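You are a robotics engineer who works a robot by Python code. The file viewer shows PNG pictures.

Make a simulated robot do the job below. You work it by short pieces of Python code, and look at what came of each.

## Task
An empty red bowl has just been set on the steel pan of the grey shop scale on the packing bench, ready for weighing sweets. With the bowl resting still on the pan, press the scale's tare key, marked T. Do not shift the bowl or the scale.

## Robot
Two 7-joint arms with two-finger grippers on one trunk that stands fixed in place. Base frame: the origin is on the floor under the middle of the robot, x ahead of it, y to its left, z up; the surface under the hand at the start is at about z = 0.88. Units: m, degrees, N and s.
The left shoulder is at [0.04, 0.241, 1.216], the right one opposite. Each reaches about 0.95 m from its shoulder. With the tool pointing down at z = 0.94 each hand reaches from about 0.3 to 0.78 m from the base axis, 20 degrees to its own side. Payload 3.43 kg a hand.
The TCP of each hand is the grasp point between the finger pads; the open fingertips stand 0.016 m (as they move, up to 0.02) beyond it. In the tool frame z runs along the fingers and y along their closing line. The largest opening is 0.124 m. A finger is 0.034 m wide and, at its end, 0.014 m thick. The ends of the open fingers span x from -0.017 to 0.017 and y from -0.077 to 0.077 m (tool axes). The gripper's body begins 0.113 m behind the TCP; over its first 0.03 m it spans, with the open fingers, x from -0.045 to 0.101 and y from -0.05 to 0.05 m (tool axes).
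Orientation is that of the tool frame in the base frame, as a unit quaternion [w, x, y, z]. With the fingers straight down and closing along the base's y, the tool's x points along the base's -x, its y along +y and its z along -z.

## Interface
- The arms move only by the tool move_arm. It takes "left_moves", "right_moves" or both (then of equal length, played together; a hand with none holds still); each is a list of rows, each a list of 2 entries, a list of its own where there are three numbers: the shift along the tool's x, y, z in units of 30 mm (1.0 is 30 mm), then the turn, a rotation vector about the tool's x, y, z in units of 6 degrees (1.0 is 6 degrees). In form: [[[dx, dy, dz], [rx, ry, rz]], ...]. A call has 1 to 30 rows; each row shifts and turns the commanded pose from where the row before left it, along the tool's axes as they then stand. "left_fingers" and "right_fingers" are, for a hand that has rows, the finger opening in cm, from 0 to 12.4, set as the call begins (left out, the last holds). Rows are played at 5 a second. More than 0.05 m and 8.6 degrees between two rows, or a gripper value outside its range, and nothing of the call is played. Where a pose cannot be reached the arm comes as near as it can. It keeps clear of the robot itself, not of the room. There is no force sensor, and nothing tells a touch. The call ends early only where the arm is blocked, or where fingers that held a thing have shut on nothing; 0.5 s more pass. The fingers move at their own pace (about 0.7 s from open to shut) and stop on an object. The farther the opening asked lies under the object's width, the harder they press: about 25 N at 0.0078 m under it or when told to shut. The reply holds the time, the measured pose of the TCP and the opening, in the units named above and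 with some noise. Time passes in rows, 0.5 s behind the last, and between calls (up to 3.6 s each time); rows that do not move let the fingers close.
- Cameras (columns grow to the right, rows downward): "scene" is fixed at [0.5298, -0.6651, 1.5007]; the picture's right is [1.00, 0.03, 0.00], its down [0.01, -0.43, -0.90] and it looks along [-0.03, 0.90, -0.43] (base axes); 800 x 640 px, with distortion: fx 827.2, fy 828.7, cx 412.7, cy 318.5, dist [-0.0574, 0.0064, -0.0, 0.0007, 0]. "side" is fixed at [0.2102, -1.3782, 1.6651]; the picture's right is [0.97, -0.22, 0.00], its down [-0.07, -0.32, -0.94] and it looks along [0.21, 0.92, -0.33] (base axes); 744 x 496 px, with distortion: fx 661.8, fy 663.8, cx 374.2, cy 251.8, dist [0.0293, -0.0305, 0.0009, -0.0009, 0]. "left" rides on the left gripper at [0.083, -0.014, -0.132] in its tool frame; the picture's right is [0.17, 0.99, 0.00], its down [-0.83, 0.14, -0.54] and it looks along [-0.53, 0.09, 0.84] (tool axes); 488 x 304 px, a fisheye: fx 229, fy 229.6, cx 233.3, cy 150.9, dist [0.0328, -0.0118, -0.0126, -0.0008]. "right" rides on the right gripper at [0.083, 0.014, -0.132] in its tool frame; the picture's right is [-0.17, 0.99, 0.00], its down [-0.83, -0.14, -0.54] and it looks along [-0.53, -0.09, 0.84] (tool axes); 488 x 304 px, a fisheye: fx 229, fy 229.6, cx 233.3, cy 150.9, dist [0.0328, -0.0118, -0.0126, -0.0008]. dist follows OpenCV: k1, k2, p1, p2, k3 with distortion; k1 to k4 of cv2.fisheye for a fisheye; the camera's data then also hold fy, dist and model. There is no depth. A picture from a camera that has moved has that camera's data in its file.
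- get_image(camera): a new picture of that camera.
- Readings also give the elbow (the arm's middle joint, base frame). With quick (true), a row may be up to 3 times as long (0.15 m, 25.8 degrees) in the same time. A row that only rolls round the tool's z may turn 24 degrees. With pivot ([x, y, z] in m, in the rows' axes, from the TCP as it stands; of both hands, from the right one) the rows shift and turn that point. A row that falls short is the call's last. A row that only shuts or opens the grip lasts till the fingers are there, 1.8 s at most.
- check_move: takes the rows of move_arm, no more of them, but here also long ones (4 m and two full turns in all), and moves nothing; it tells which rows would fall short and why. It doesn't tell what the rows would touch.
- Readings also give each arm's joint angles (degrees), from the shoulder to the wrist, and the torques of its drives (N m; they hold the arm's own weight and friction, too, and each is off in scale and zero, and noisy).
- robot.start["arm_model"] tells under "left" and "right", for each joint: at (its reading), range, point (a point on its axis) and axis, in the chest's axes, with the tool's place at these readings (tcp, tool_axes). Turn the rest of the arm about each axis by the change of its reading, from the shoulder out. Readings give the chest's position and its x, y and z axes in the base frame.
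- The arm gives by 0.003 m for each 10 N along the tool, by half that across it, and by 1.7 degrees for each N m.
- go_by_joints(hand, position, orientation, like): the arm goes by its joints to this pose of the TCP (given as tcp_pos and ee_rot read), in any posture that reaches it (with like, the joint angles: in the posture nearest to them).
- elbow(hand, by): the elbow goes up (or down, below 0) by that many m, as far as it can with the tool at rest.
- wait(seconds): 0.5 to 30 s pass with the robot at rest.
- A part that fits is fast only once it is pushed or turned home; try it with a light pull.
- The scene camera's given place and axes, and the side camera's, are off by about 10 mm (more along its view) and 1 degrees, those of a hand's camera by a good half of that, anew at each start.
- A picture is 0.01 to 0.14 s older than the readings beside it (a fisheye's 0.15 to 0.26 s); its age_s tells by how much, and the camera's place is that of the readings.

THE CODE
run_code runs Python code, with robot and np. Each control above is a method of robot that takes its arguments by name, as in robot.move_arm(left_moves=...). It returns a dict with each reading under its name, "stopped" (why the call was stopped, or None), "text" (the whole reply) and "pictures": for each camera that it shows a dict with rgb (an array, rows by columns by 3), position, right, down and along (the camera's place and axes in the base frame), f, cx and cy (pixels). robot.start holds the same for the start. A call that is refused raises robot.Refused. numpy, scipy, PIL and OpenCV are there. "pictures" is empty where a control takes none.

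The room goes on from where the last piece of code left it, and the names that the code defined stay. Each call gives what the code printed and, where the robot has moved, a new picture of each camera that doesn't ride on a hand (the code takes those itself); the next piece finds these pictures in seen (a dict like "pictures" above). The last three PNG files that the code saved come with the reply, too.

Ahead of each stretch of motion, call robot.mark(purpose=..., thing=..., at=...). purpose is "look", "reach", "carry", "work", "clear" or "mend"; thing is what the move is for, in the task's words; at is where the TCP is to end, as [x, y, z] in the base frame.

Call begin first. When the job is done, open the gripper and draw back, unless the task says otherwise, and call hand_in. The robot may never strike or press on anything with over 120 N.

Request:
begin()

```text
The code runs in /workdir/runs/start0.
t: 0.0
left_tcp_pos: [0.2975, 0.166, 1.3095]
left_ee_rot: [0.0, -0.044, 0.999, 0.0]
left_width: 0.1239
left_joint angles: [136.1, 43.2, -81.8, 114.5, -93.6, 139.0, -145.6]
left_joint torques: [12.92, -4.64, 5.41, -5.47, 0.12, 0.04, 0.06]
left_elbow: [0.2352, 0.4713, 1.4244]
right_tcp_pos: [0.3274, -0.0941, 1.194]
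right_ee_rot: [-0.001, -0.043, 0.999, 0.001]
right_width: 0.1241
right_joint angles: [114.8, 33.6, -75.4, 122.4, -101.4, 126.3, -134.6]
right_joint torques: [14.92, 0.99, 4.68, -4.46, 0.26, -0.28, 0.02]
right_elbow: [0.3303, -0.4177, 1.3597]
chest position: [-0.0, -0.0008, 1.2158]
chest axes: [[1.0, 0.0, 0.0], [0.0, 1.0, 0.0], [0.0, 0.0, 1.0]]
at 0 s; pictures: scene, side
```

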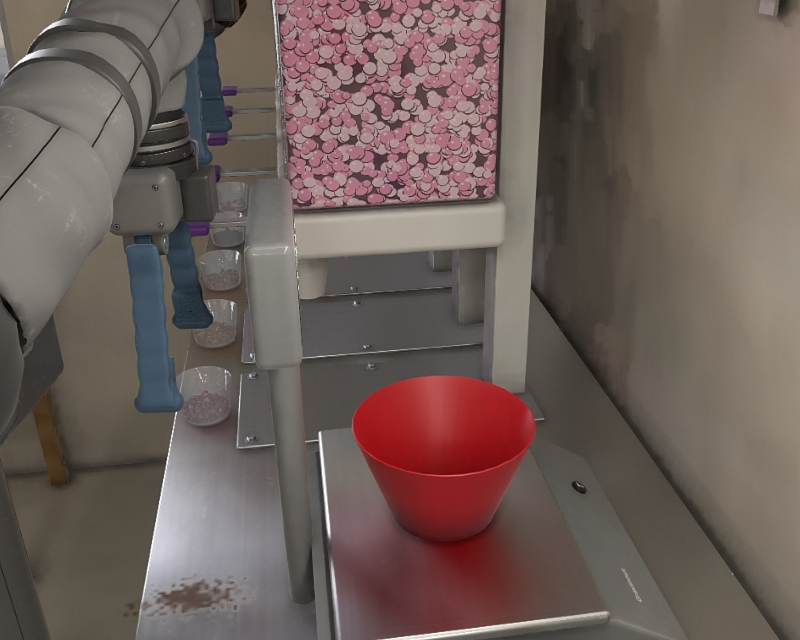

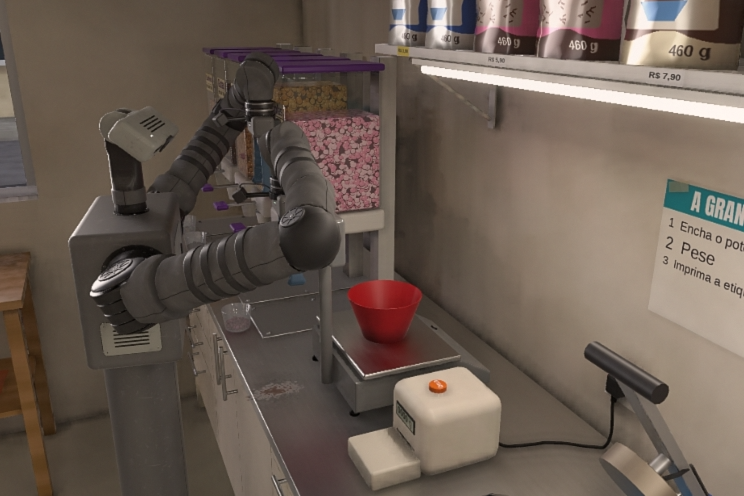

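```python
from PIL import Image
import json
print(robot.start.keys())
print(robot.start['arm_model'])
P={}
for c in ['scene','side','left','right']:
    r=robot.get_image(camera=c)
    p=r['pictures'][c];P[c]=p
    print(c,{k:v for k,v in p.items() if k!='rgb'})
    Image.fromarray(p['rgb']).save(f'{c}0.png')
for c in ['left','right']:
    Image.fromarray(P[c]['rgb']).resize((1464,912),Image.LANCZOS).save(f'{c}0b.png')
Image.fromarray(P['side']['rgb']).crop((270,180,530,440)).resize((1040,1040),Image.LANCZOS).save('sideb.png')
```

```text
dict_keys(['stopped', 'text', 't', 'left_tcp_pos', 'left_ee_rot', 'left_width', 'left_joint angles', 'left_joint torques', 'left_elbow', 'right_tcp_pos', 'right_ee_rot', 'right_width', 'right_joint angles', 'right_joint torques', 'right_elbow', 'chest position', 'chest axes', 'pictures', 'arm_model'])
{'left': {'at': [136.11, 43.18, -81.77, 114.48, -93.63, 138.97, -145.58], 'range': [[-66.0, 170.0], [-23.0, 147.0], [-147.0, 147.0], [2.0, 144.0], [-164.0, 164.0], [-164.0, 164.0], [-172.0, 172.0]], 'point': [[0.04, 0.1683, 0.0], [0.04, 0.2412, 0.0], [0.0955, 0.3164, 0.0577], [0.2366, 0.4693, 0.2108], [0.2689, 0.3793, 0.2671], [0.2969, 0.1666, 0.3388], [0.2969, 0.1665, 0.2838]], 'axis': [[0.0, -1.0, 0.0], [-0.7207, 0.0, 0.6932], [-0.5055, -0.6843, -0.5256], [0.7812, -0.1044, -0.6155], [-0.1239, 0.9404, -0.3168], [0.4239, 0.7558, 0.499], [0.0002, 0.0014, 1.0]], 'slides': [False, False, False, False, False, False, False], 'tcp': [0.2969, 0.1662, 0.0938], 'tool_axes': [[-0.996, -0.0891, 0.0004], [-0.0891, 0.996, -0.0014], [-0.0002, -0.0014, -1.0]]}, 'right': {'at': [114.75, 33.56, -75.37, 122.4, -101.35, 126.3, -134.6], 'range': [[-66.0, 170.0], [-23.0, 147.0], [-147.0, 147.0], [2.0, 144.0], [-164.0, 164.0], [-164.0, 164.0], [-172.0, 172.0]],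 'point': [[0.04, -0.1684, 0.0], [0.04, -0.2413, 0.0], [0.1232, -0.302, 0.0383], [0.3291, -0.4185, 0.142], [0.3463, -0.3156, 0.1796], [0.3272, -0.0945, 0.2239], [0.3271, -0.0944, 0.1689]], 'axis': [[0.0, -1.0, 0.0], [0.4187, 0.0, -0.9081], [0.7568, -0.5528, 0.349], [-0.532, -0.2105, 0.8202], [-0.0848, 0.977, 0.1958], [-0.667, 0.554, -0.4983], [-0.0012, 0.002, -1.0]], 'slides': [False, False, False, False, False, False, False], 'tcp': [0.3269, -0.094, -0.0211], 'tool_axes': [[-0.9963, -0.0858, 0.001], [-0.0858, 0.9963, 0.0021], [-0.0012, 0.002, -1.0]]}}
scene {'position': array([ 0.5298, -0.6651,  1.5007]), 'right': array([0.9995, 0.0327, 0.    ]), 'down': array([ 0.0142, -0.4338, -0.9009]), 'along': array([-0.0294,  0.9004, -0.434 ]), 'f': 827.2, 'cx': 412.7, 'cy': 318.5, 'fy': 828.7, 'dist': array([-0.0574,  0.0064, -0.    ,  0.0007,  0.    ]), 'model': 'radial', 'age_s': 0.11}
side {'position': array([ 0.2102, -1.3782,  1.6651]), 'right': array([ 0.9745, -0.2245,  0.    ]), 'down': array([-0.0736, -0.3194, -0.9448]), 'along': array([ 0.2121,  0.9207, -0.3277]), 'f': 661.8, 'cx': 374.2, 'cy': 251.8, 'fy': 663.8, 'dist': array([ 0.0293, -0.0305,  0.0009, -0.0009,  0.    ]), 'model': 'radial', 'age_s': 0.113}
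left {'position': array([0.2139, 0.1444, 1.4419]), 'right': array([-2.525e-01,  9.676e-01, -5.000e-04]), 'down': array([0.8146, 0.2129, 0.5395]), 'along': array([ 0.5222,  0.1358, -0.842 ]), 'f': 229.0, 'cx': 233.3, 'cy': 150.9, 'fy': 229.6, 'dist': array([ 0.0328, -0.0118, -0.0126, -0.0008]), 'model': 'fisheye', 'age_s': 0.231}
right {'position': array([ 0.2423, -0.0877,  1.3259]), 'right': array([0.0817, 0.9967, 0.0026]), 'down': array([ 0.8395, -0.0702,  0.5389]), 'along': array([ 0.5373, -0.0418, -0.8424]), 'f': 229.0, 'cx': 233.3, 'cy': 150.9, 'fy': 229.6, 'dist': array([ 0.0328, -0.0118, -0.0126, -0.0008]), 'model': 'fisheye', 'age_s': 0.208}
at 0 s; pictures: left0b.png, right0b.png, sideb.png
```

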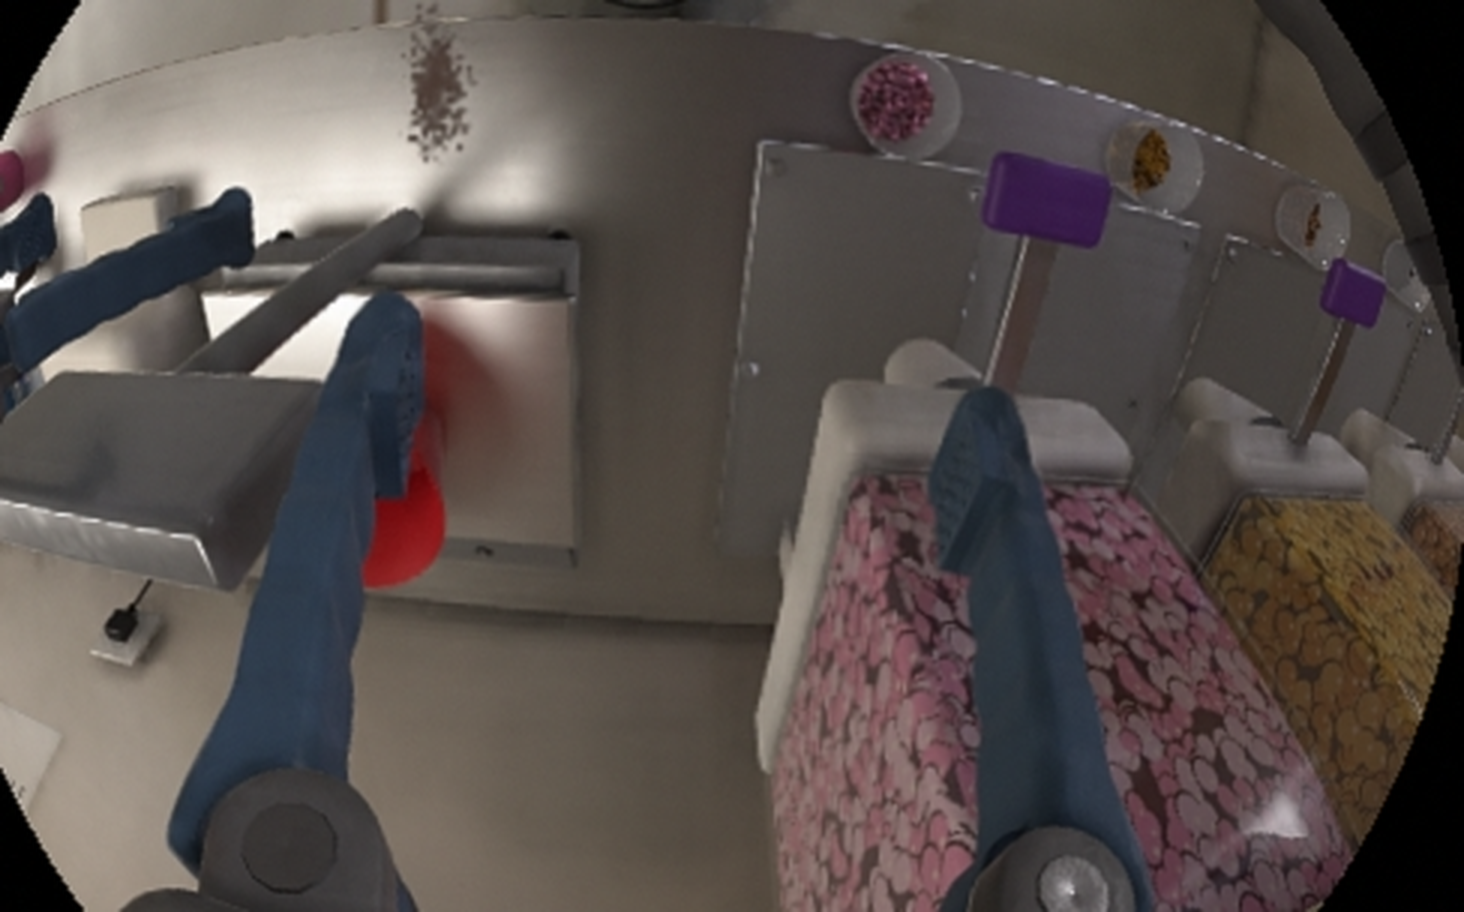

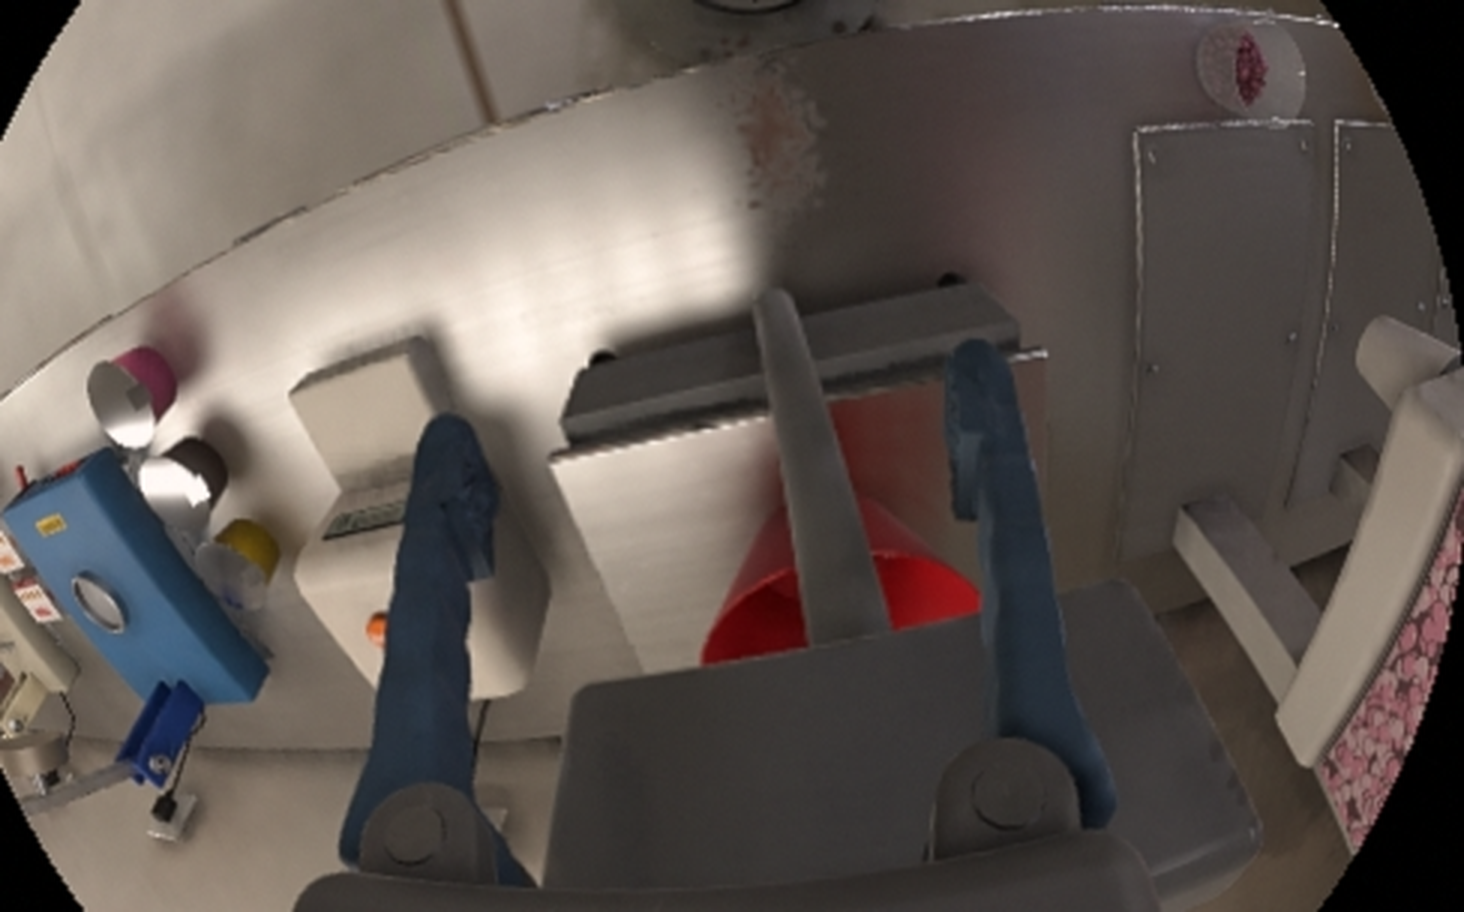

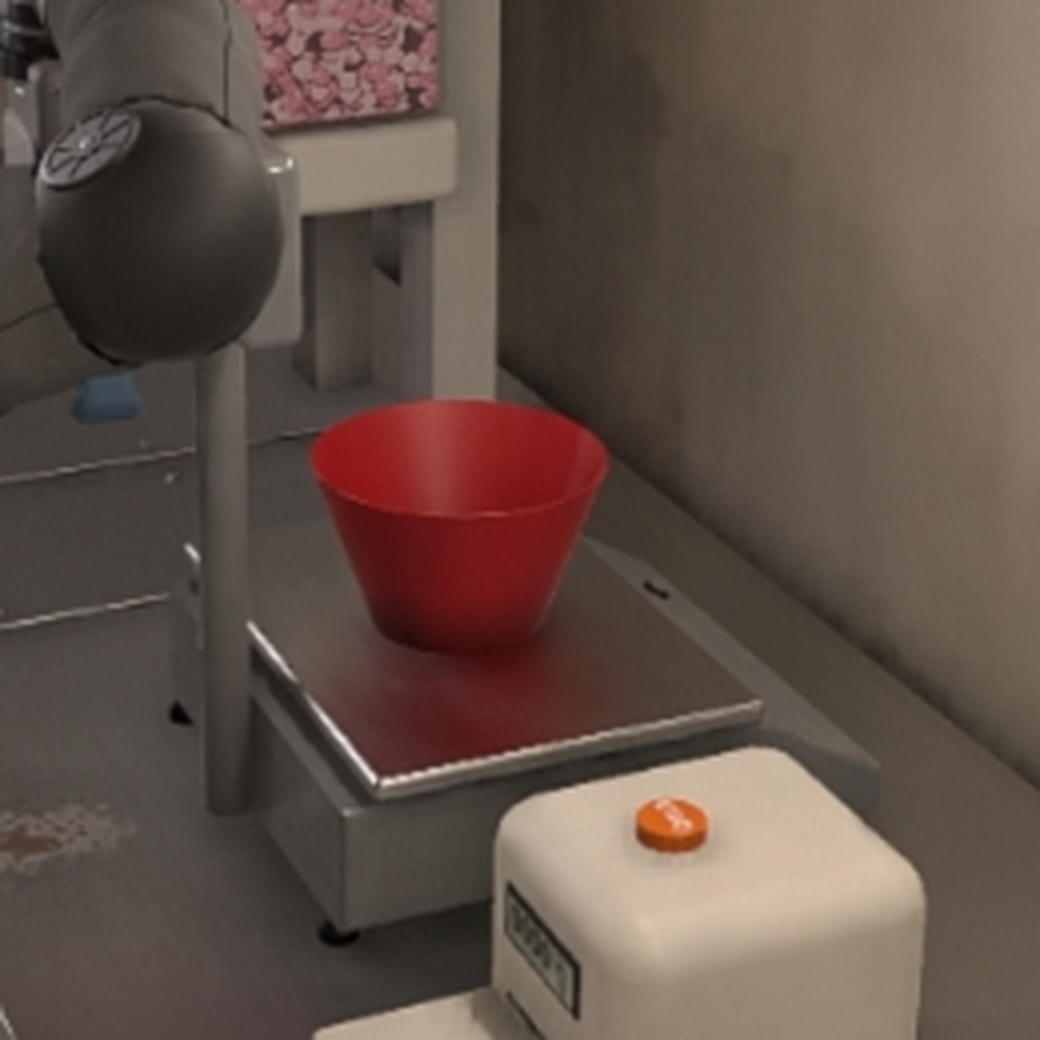

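```python
Image.fromarray(P['scene']['rgb']).crop((510,400,750,640)).resize((1200,1200),Image.LANCZOS).save('a.png')
Image.fromarray(P['scene']['rgb']).crop((555,465,605,510)).resize((1000,900),Image.BICUBIC).save('b.png')
Image.fromarray(P['left']['rgb']).crop((110,150,210,220)).resize((1200,840),Image.BICUBIC).save('c.png')
```

```text
at 0 s; pictures: a.png, b.png, c.png
```

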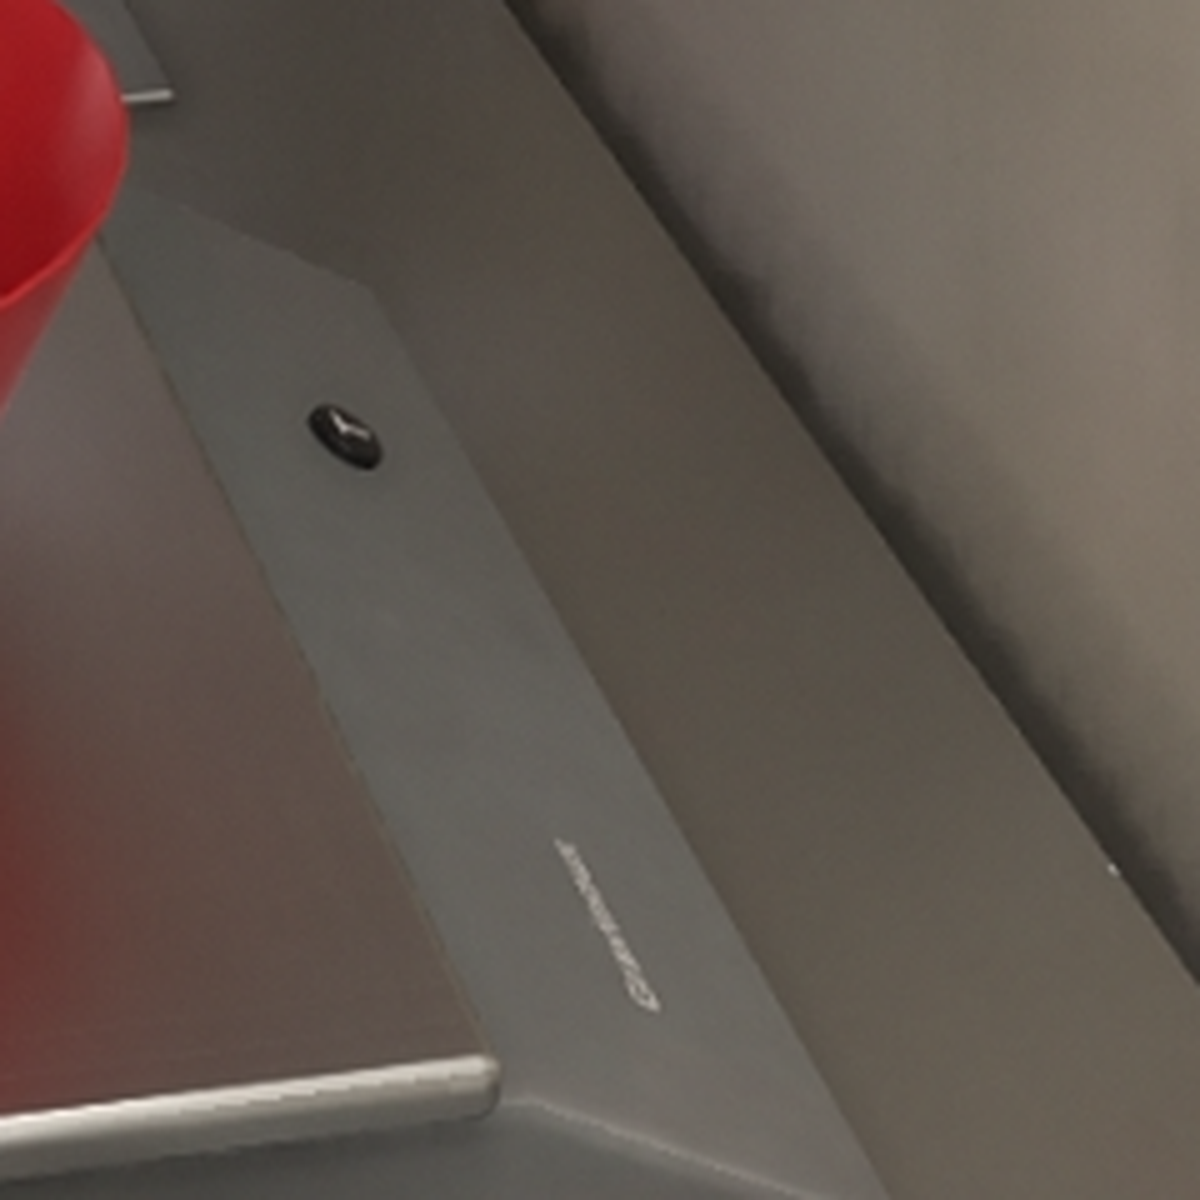

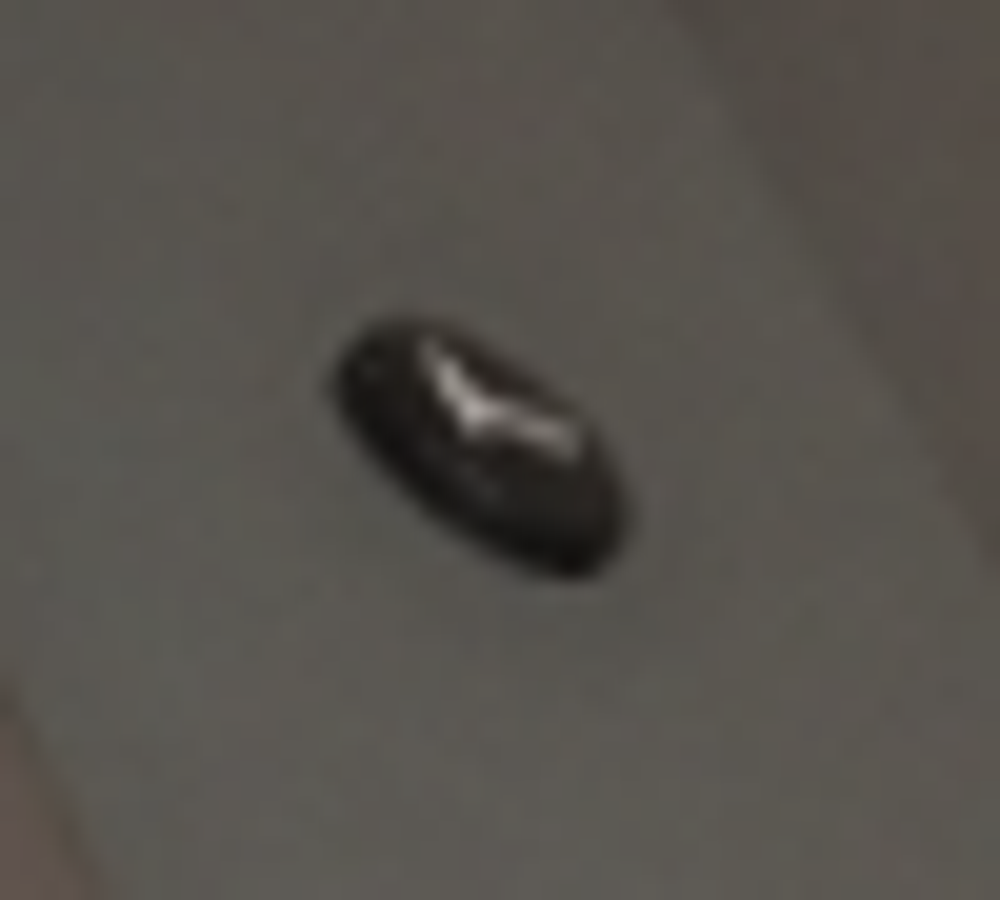

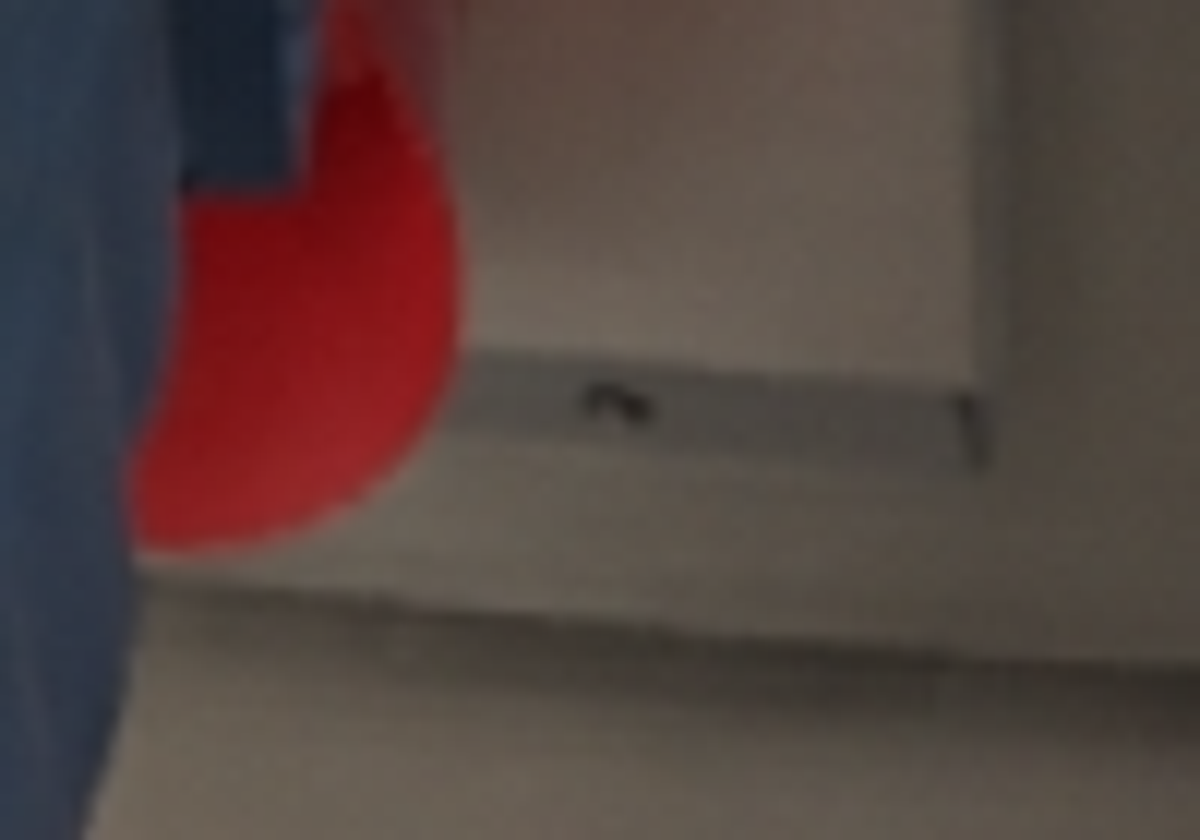

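```python
import cv2
from scipy.spatial.transform import Rotation as Rot
from scipy.optimize import least_squares
np.set_printoptions(precision=4,suppress=True)
def Kof(p): return np.array([[p['f'],0,p['cx']],[0,p['fy'],p['cy']],[0,0,1.]])
def Rof(p): return np.array([p['right'],p['down'],p['along']]).T
def ray(p,uv):
    a=np.array(uv,float).reshape(1,1,2)
    if p['model']=='fisheye': n=cv2.fisheye.undistortPoints(a,Kof(p),np.array(p['dist'],float))
    else: n=cv2.undistortPoints(a,Kof(p),np.array(p['dist'],float))
    d=Rof(p)@np.array([*n.ravel(),1]); return np.array(p['position']),d/np.linalg.norm(d)
def proj(p,X):
    X=np.atleast_2d(np.array(X,float)); c=(X-p['position'])@Rof(p)
    if p['model']=='fisheye':
        r=np.hypot(c[:,0],c[:,1]);th=np.arctan2(r,c[:,2]);k=p['dist']
        td=th*(1+k[0]*th**2+k[1]*th**4+k[2]*th**6+k[3]*th**8)
        return np.c_[p['f']*td*c[:,0]/r+p['cx'],p['fy']*td*c[:,1]/r+p['cy']]
    return cv2.projectPoints(c,np.zeros(3),np.zeros(3),Kof(p),np.array(p['dist'],float))[0].reshape(-1,2)
def tri(obs):
    A=np.zeros((3,3));b=np.zeros(3);rs=[ray(p,uv) for p,uv in obs]
    for o,d in rs:
        M=np.eye(3)-np.outer(d,d);A+=M;b+=M@o
    X=np.linalg.solve(A,b)
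    return X,[round(float(np.linalg.norm(np.cross(X-o,d))),4) for o,d in rs]
def atz(p,uv,z):
    o,d=ray(p,uv);return o+d*(z-o[2])/d[2]
S,D,L,R_=P['scene'],P['side'],P['left'],P['right']
sd=lambda x,y:(270+x/4-.5,180+y/4-.5)
h3=lambda x,y:(x/3-.5,y/3-.5)
key_obs=[(S,(578.8,486.3)),(D,sd(657,588)),(L,(161,183.3))]
print('key',tri(key_obs),tri(key_obs[:2]),tri(key_obs[::2]))
print('pan near-right(-x,-y)',tri([(D,sd(378,783)),(R_,h3(552,460)),(L,h3(203,293))]))
print('pan (-x,+y)',tri([(S,(319,431)),(D,sd(187,545)),(R_,h3(1046,354)),(L,h3(573,297))]))
print('pan (+x,-y)',tri([(S,(608.5,611.5)),(D,sd(762,702))]))
print('bowl rim c',tri([(S,(444,425)),(D,sd(460,457))]))
print('mast base',tri([(S,(303,597)),(D,sd(228,808)),(R_,h3(773,298)),(L,h3(408,220))]))
for c,p in [('scene',S)]:
    Image.fromarray(p['rgb']).crop((100,100,500,450)).resize((1200,1050),Image.LANCZOS).save('a.png')
Image.fromarray(D['rgb']).resize((1488,992),Image.LANCZOS).save('b.png')
```

```text
key (array([0.6851, 0.0492, 0.9528]), [0.0077, 0.0067, 0.0052]) (array([0.6924, 0.0695, 0.9424]), [0.0062, 0.0062]) (array([0.6797, 0.05  , 0.9576]), [0.0046, 0.0046])
pan near-right(-x,-y) (array([ 0.4543, -0.2053,  0.9855]), [0.005, 0.0111, 0.0117])
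pan (-x,+y) (array([0.4007, 0.0983, 0.9887]), [0.004, 0.0047, 0.0044, 0.0085])
pan (+x,-y) (array([ 0.685 , -0.14  ,  0.9701]), [0.0057, 0.0057])
bowl rim c (array([ 0.5398, -0.039 ,  1.09  ]), [0.0039, 0.0039])
mast base (array([ 0.3979, -0.0579,  0.8964]), [0.0048, 0.006, 0.0059, 0.0105])
at 0 s; pictures: a.png, b.png
```

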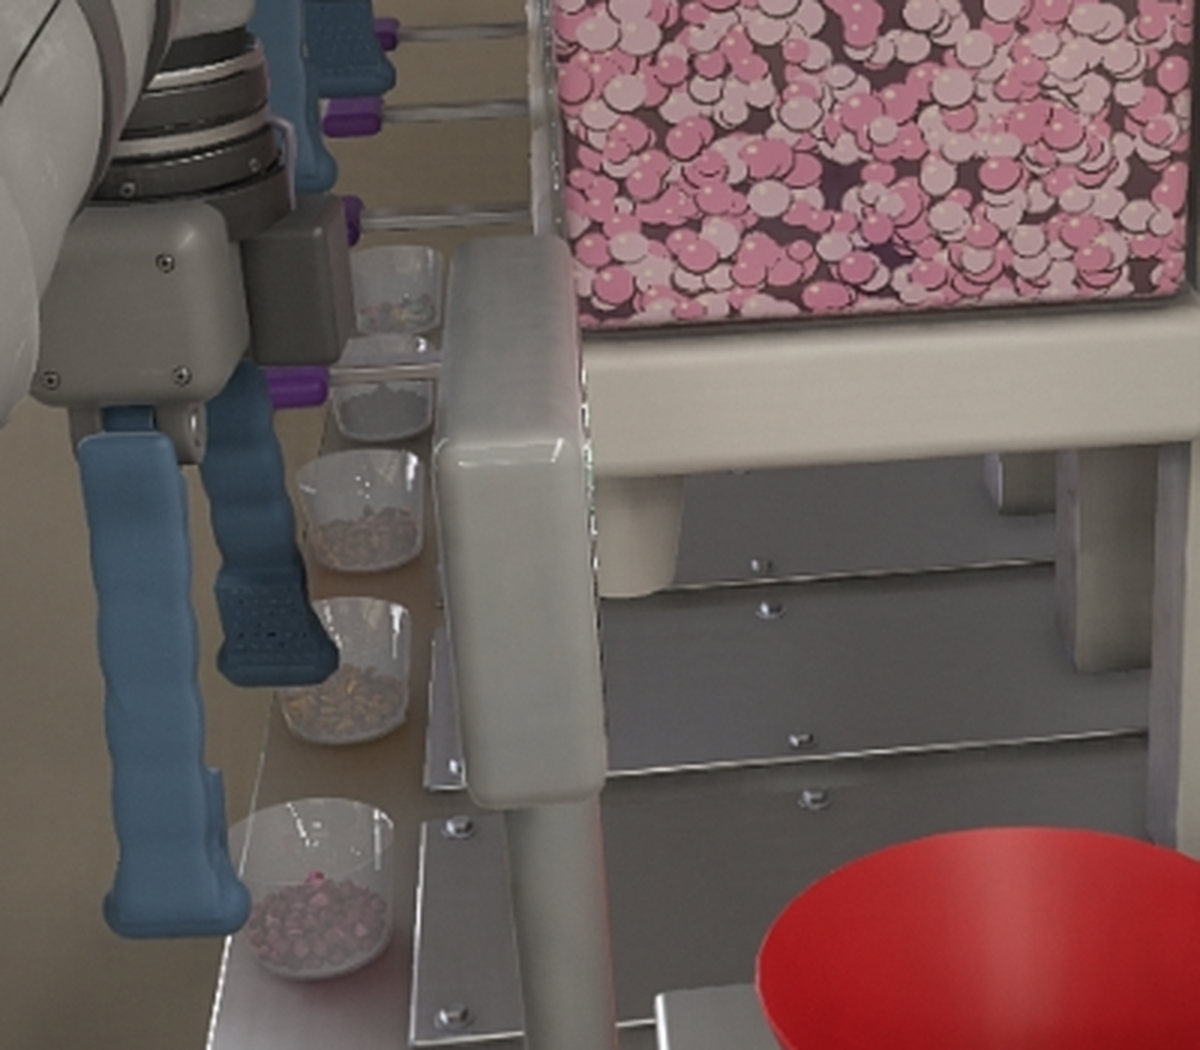

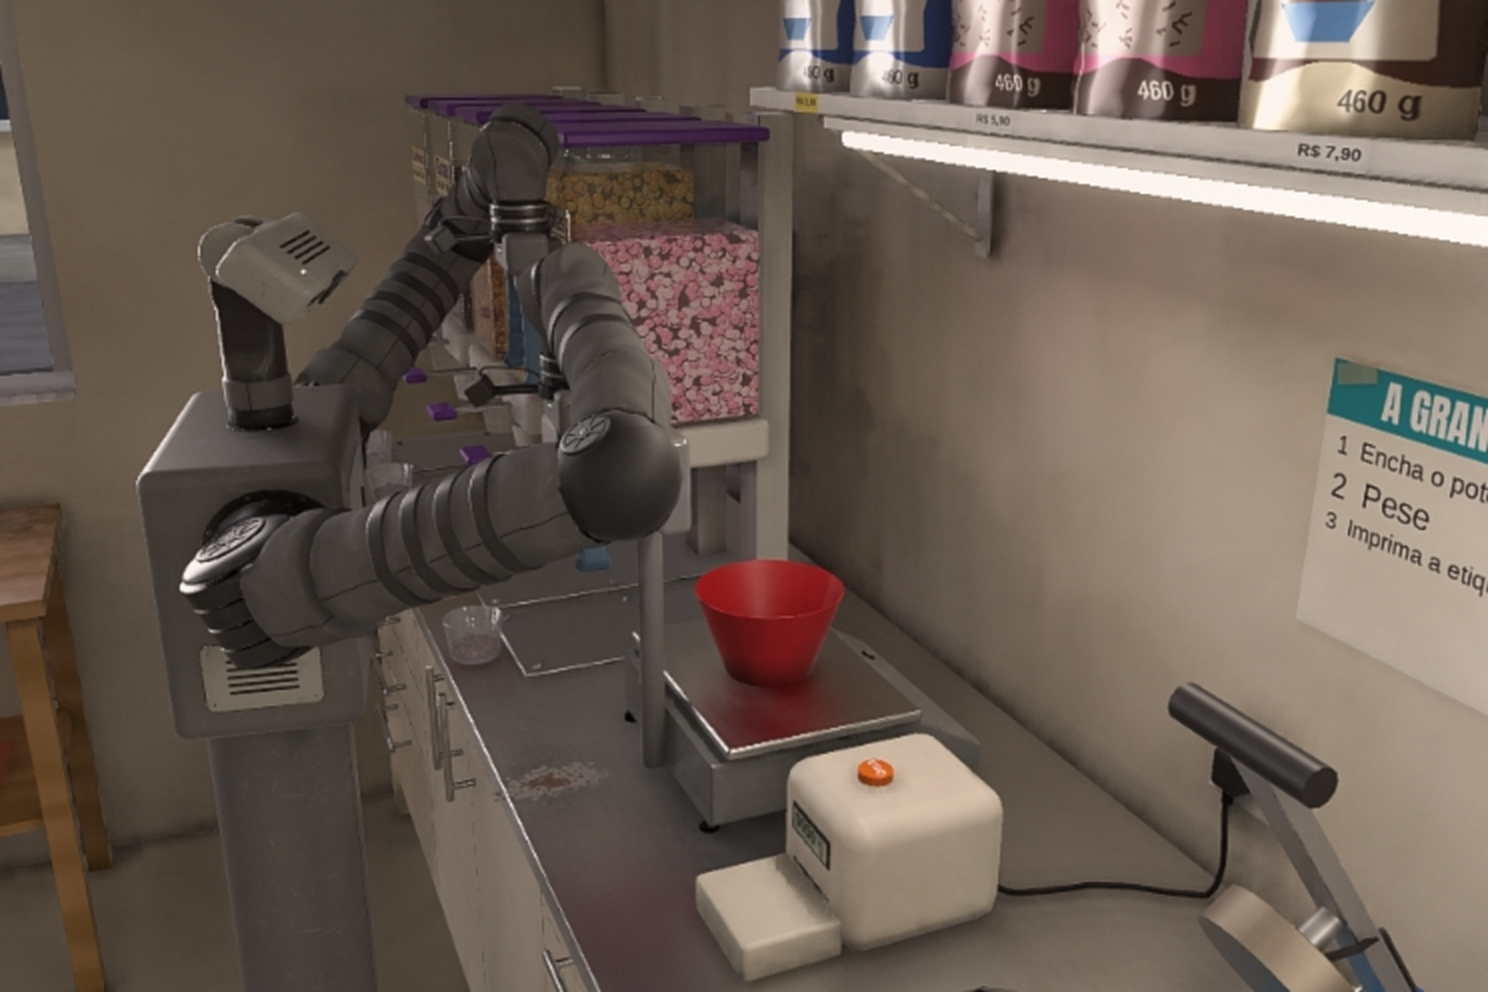

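```python
from PIL import ImageDraw
def avg(c,n=4):
    ps=[robot.get_image(camera=c)['pictures'][c] for _ in range(n)]
    p=dict(ps[-1]); p['rgb']=np.mean([q['rgb'].astype(float) for q in ps],0).round().astype(np.uint8)
    for k in ['position','right','down','along']: p[k]=np.mean([q[k] for q in ps],0)
    return p
def crop(p,box,s,name,gam=1.0,step=20,pts=None):
    im=(255*(p['rgb']/255.)**gam).astype(np.uint8)
    I=Image.fromarray(im).crop(box).resize((int((box[2]-box[0])*s),int((box[3]-box[1])*s)),Image.BICUBIC)
    d=ImageDraw.Draw(I)
    for x in range(-(-box[0]//step)*step,box[2],step):
        X=(x+.5-box[0])*s; d.text((X+2,0),str(x),fill='yellow')
        for y in range(-(-box[1]//step)*step,box[3],step):
            Y=(y+.5-box[1])*s; d.line((X-3,Y,X+3,Y),fill='yellow'); d.line((X,Y-3,X,Y+3),fill='yellow')
    for y in range(-(-box[1]//step)*step,box[3],step):
        d.text((0,(y+.5-box[1])*s+2),str(y),fill='yellow')
    if pts is not None:
        for u,v in pts:
            X=(u+.5-box[0])*s;Y=(v+.5-box[1])*s; d.ellipse((X-2,Y-2,X+2,Y+2),outline='lime')
    I.save(name)
S,D,L,R_=[avg(c) for c in ['scene','side','left','right']]
crop(L,(0,40,220,220),6,'a.png',.7)
crop(L,(220,0,440,280),5,'b.png',.7)
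crop(S,(160,160,560,500),3.4,'c.png',.8)
```

```text
at 0 s; pictures: a.png, b.png, c.png
```

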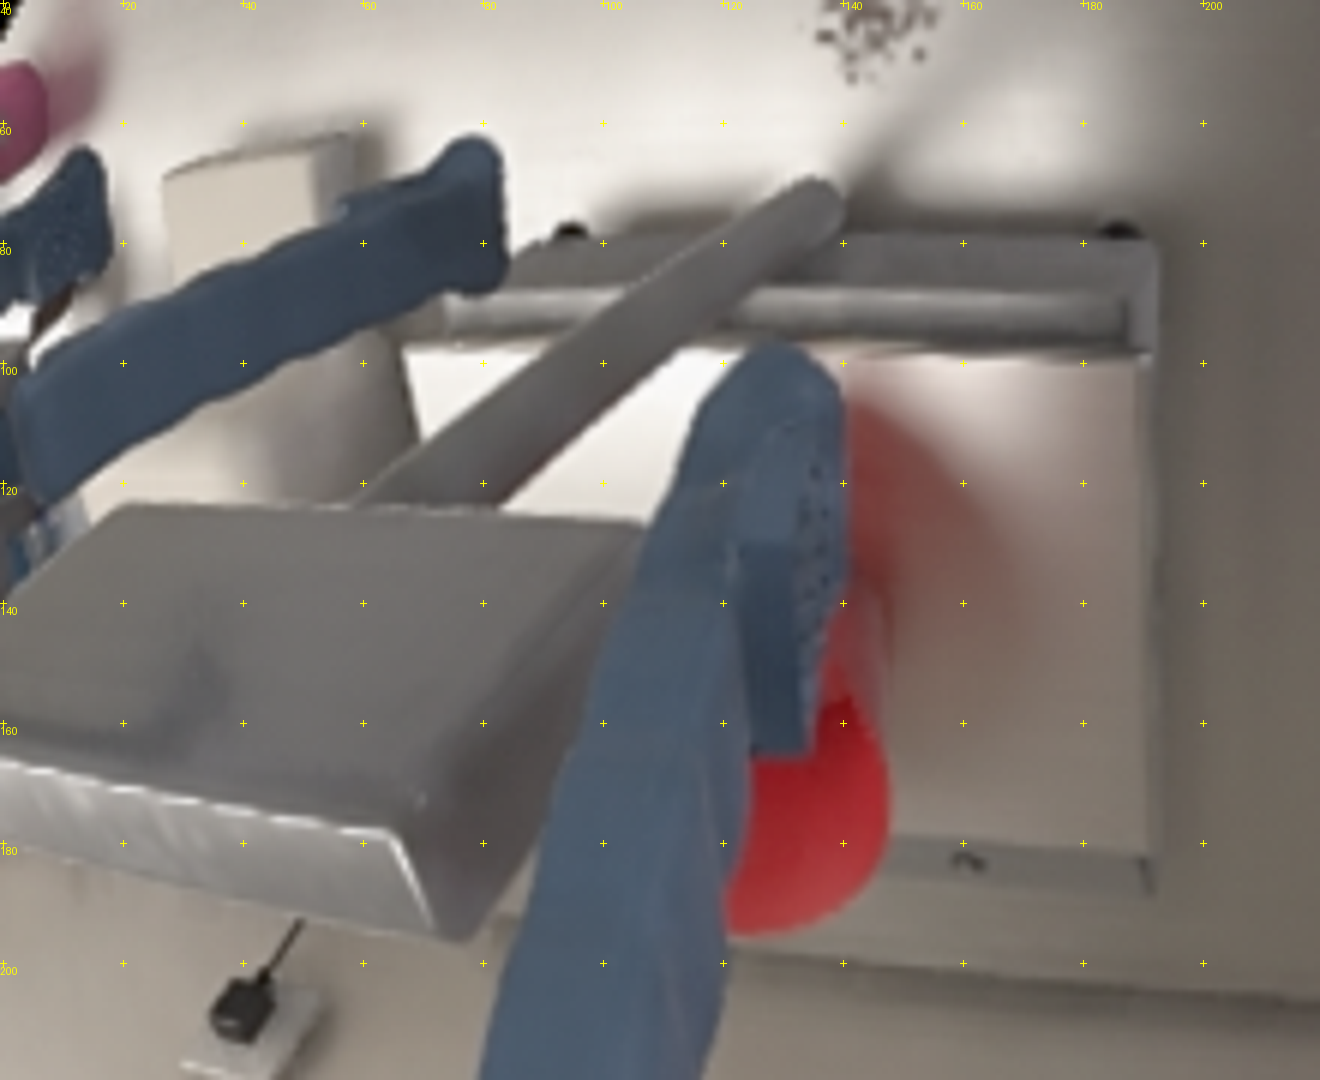

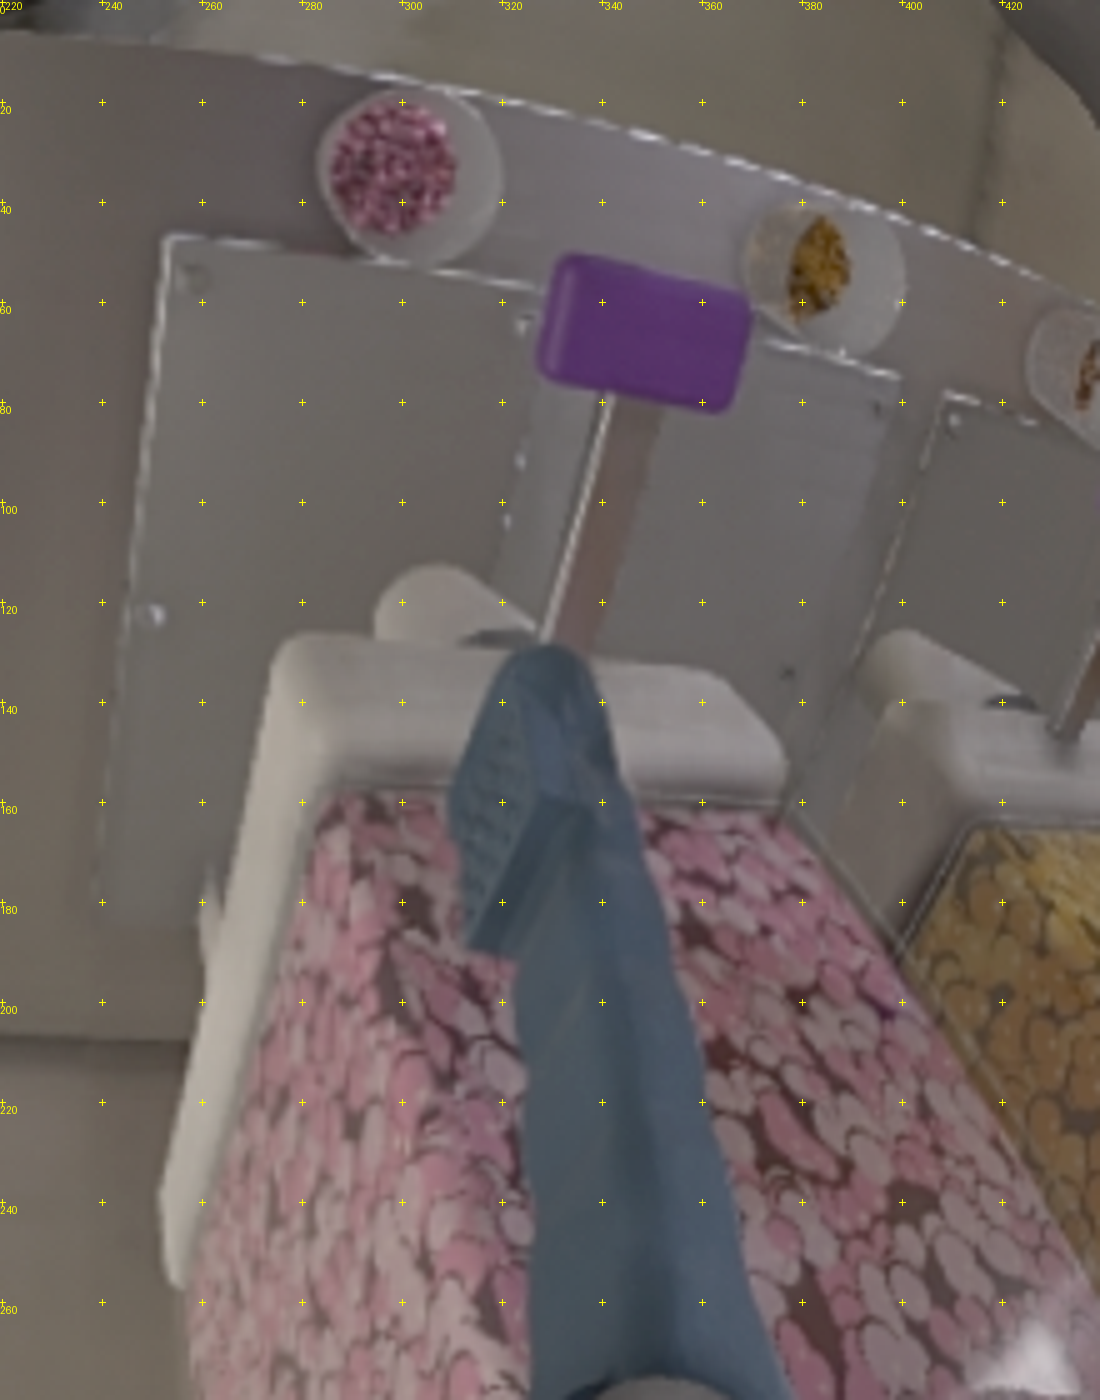

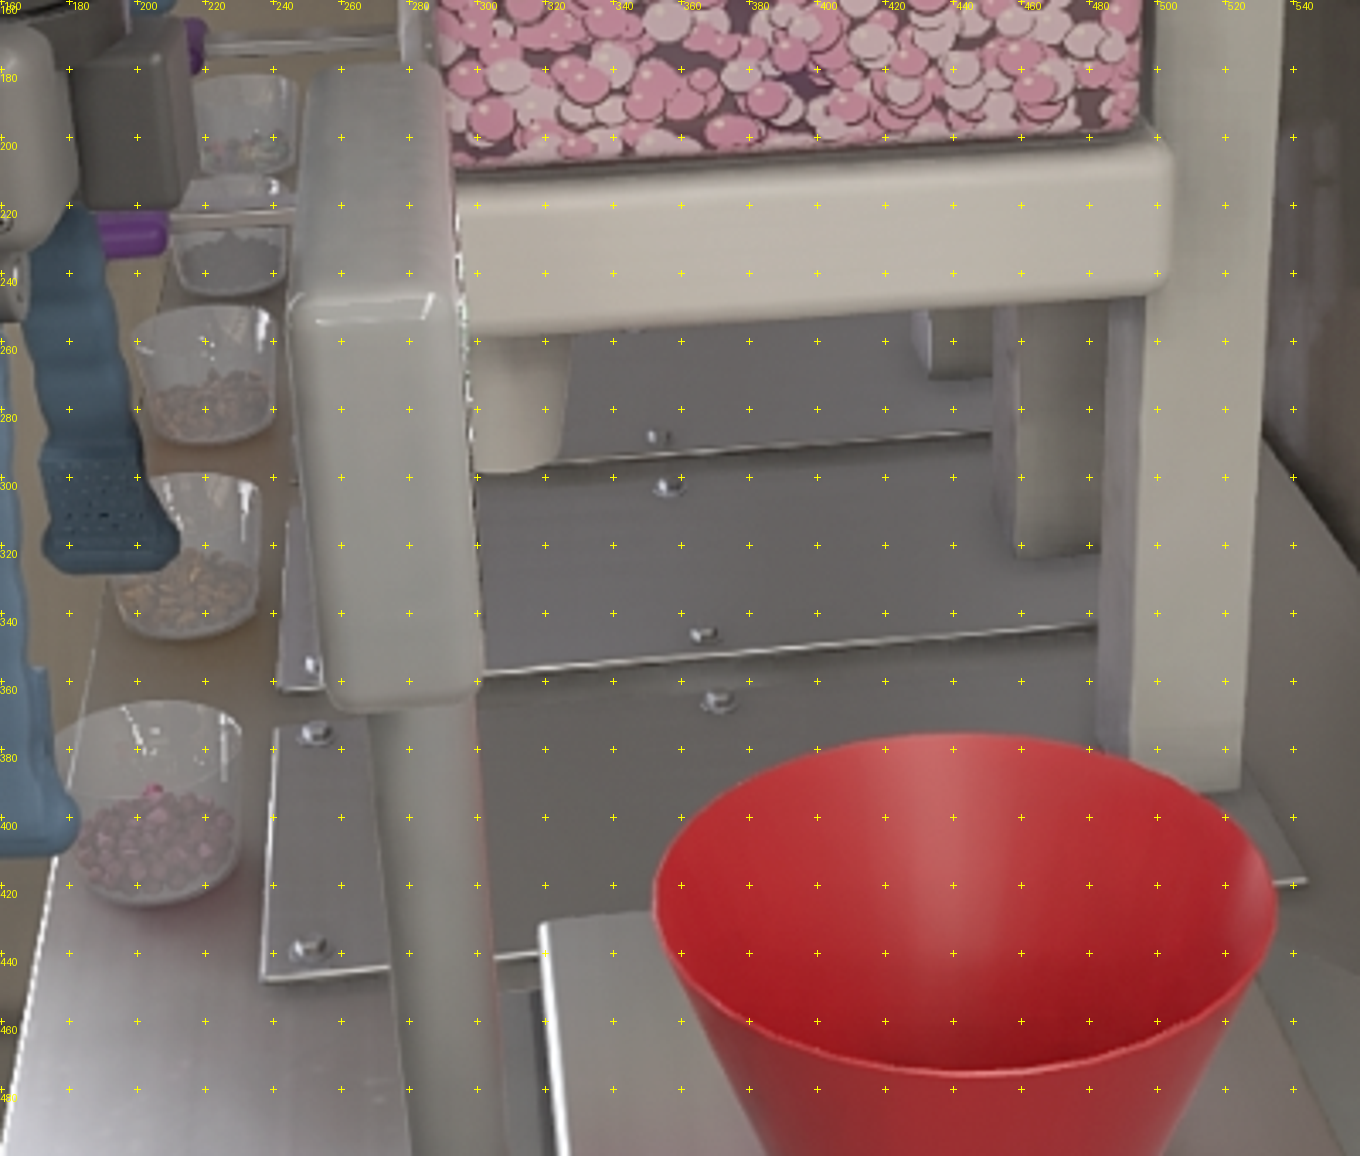

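```python
crop(R_,(270,0,488,304),4.5,'a.png',.65)
crop(R_,(70,60,290,304),5,'b.png',.7)
crop(D,(200,190,510,496),4,'c.png',.7)
```

```text
at 0 s; pictures: a.png, b.png, c.png
```

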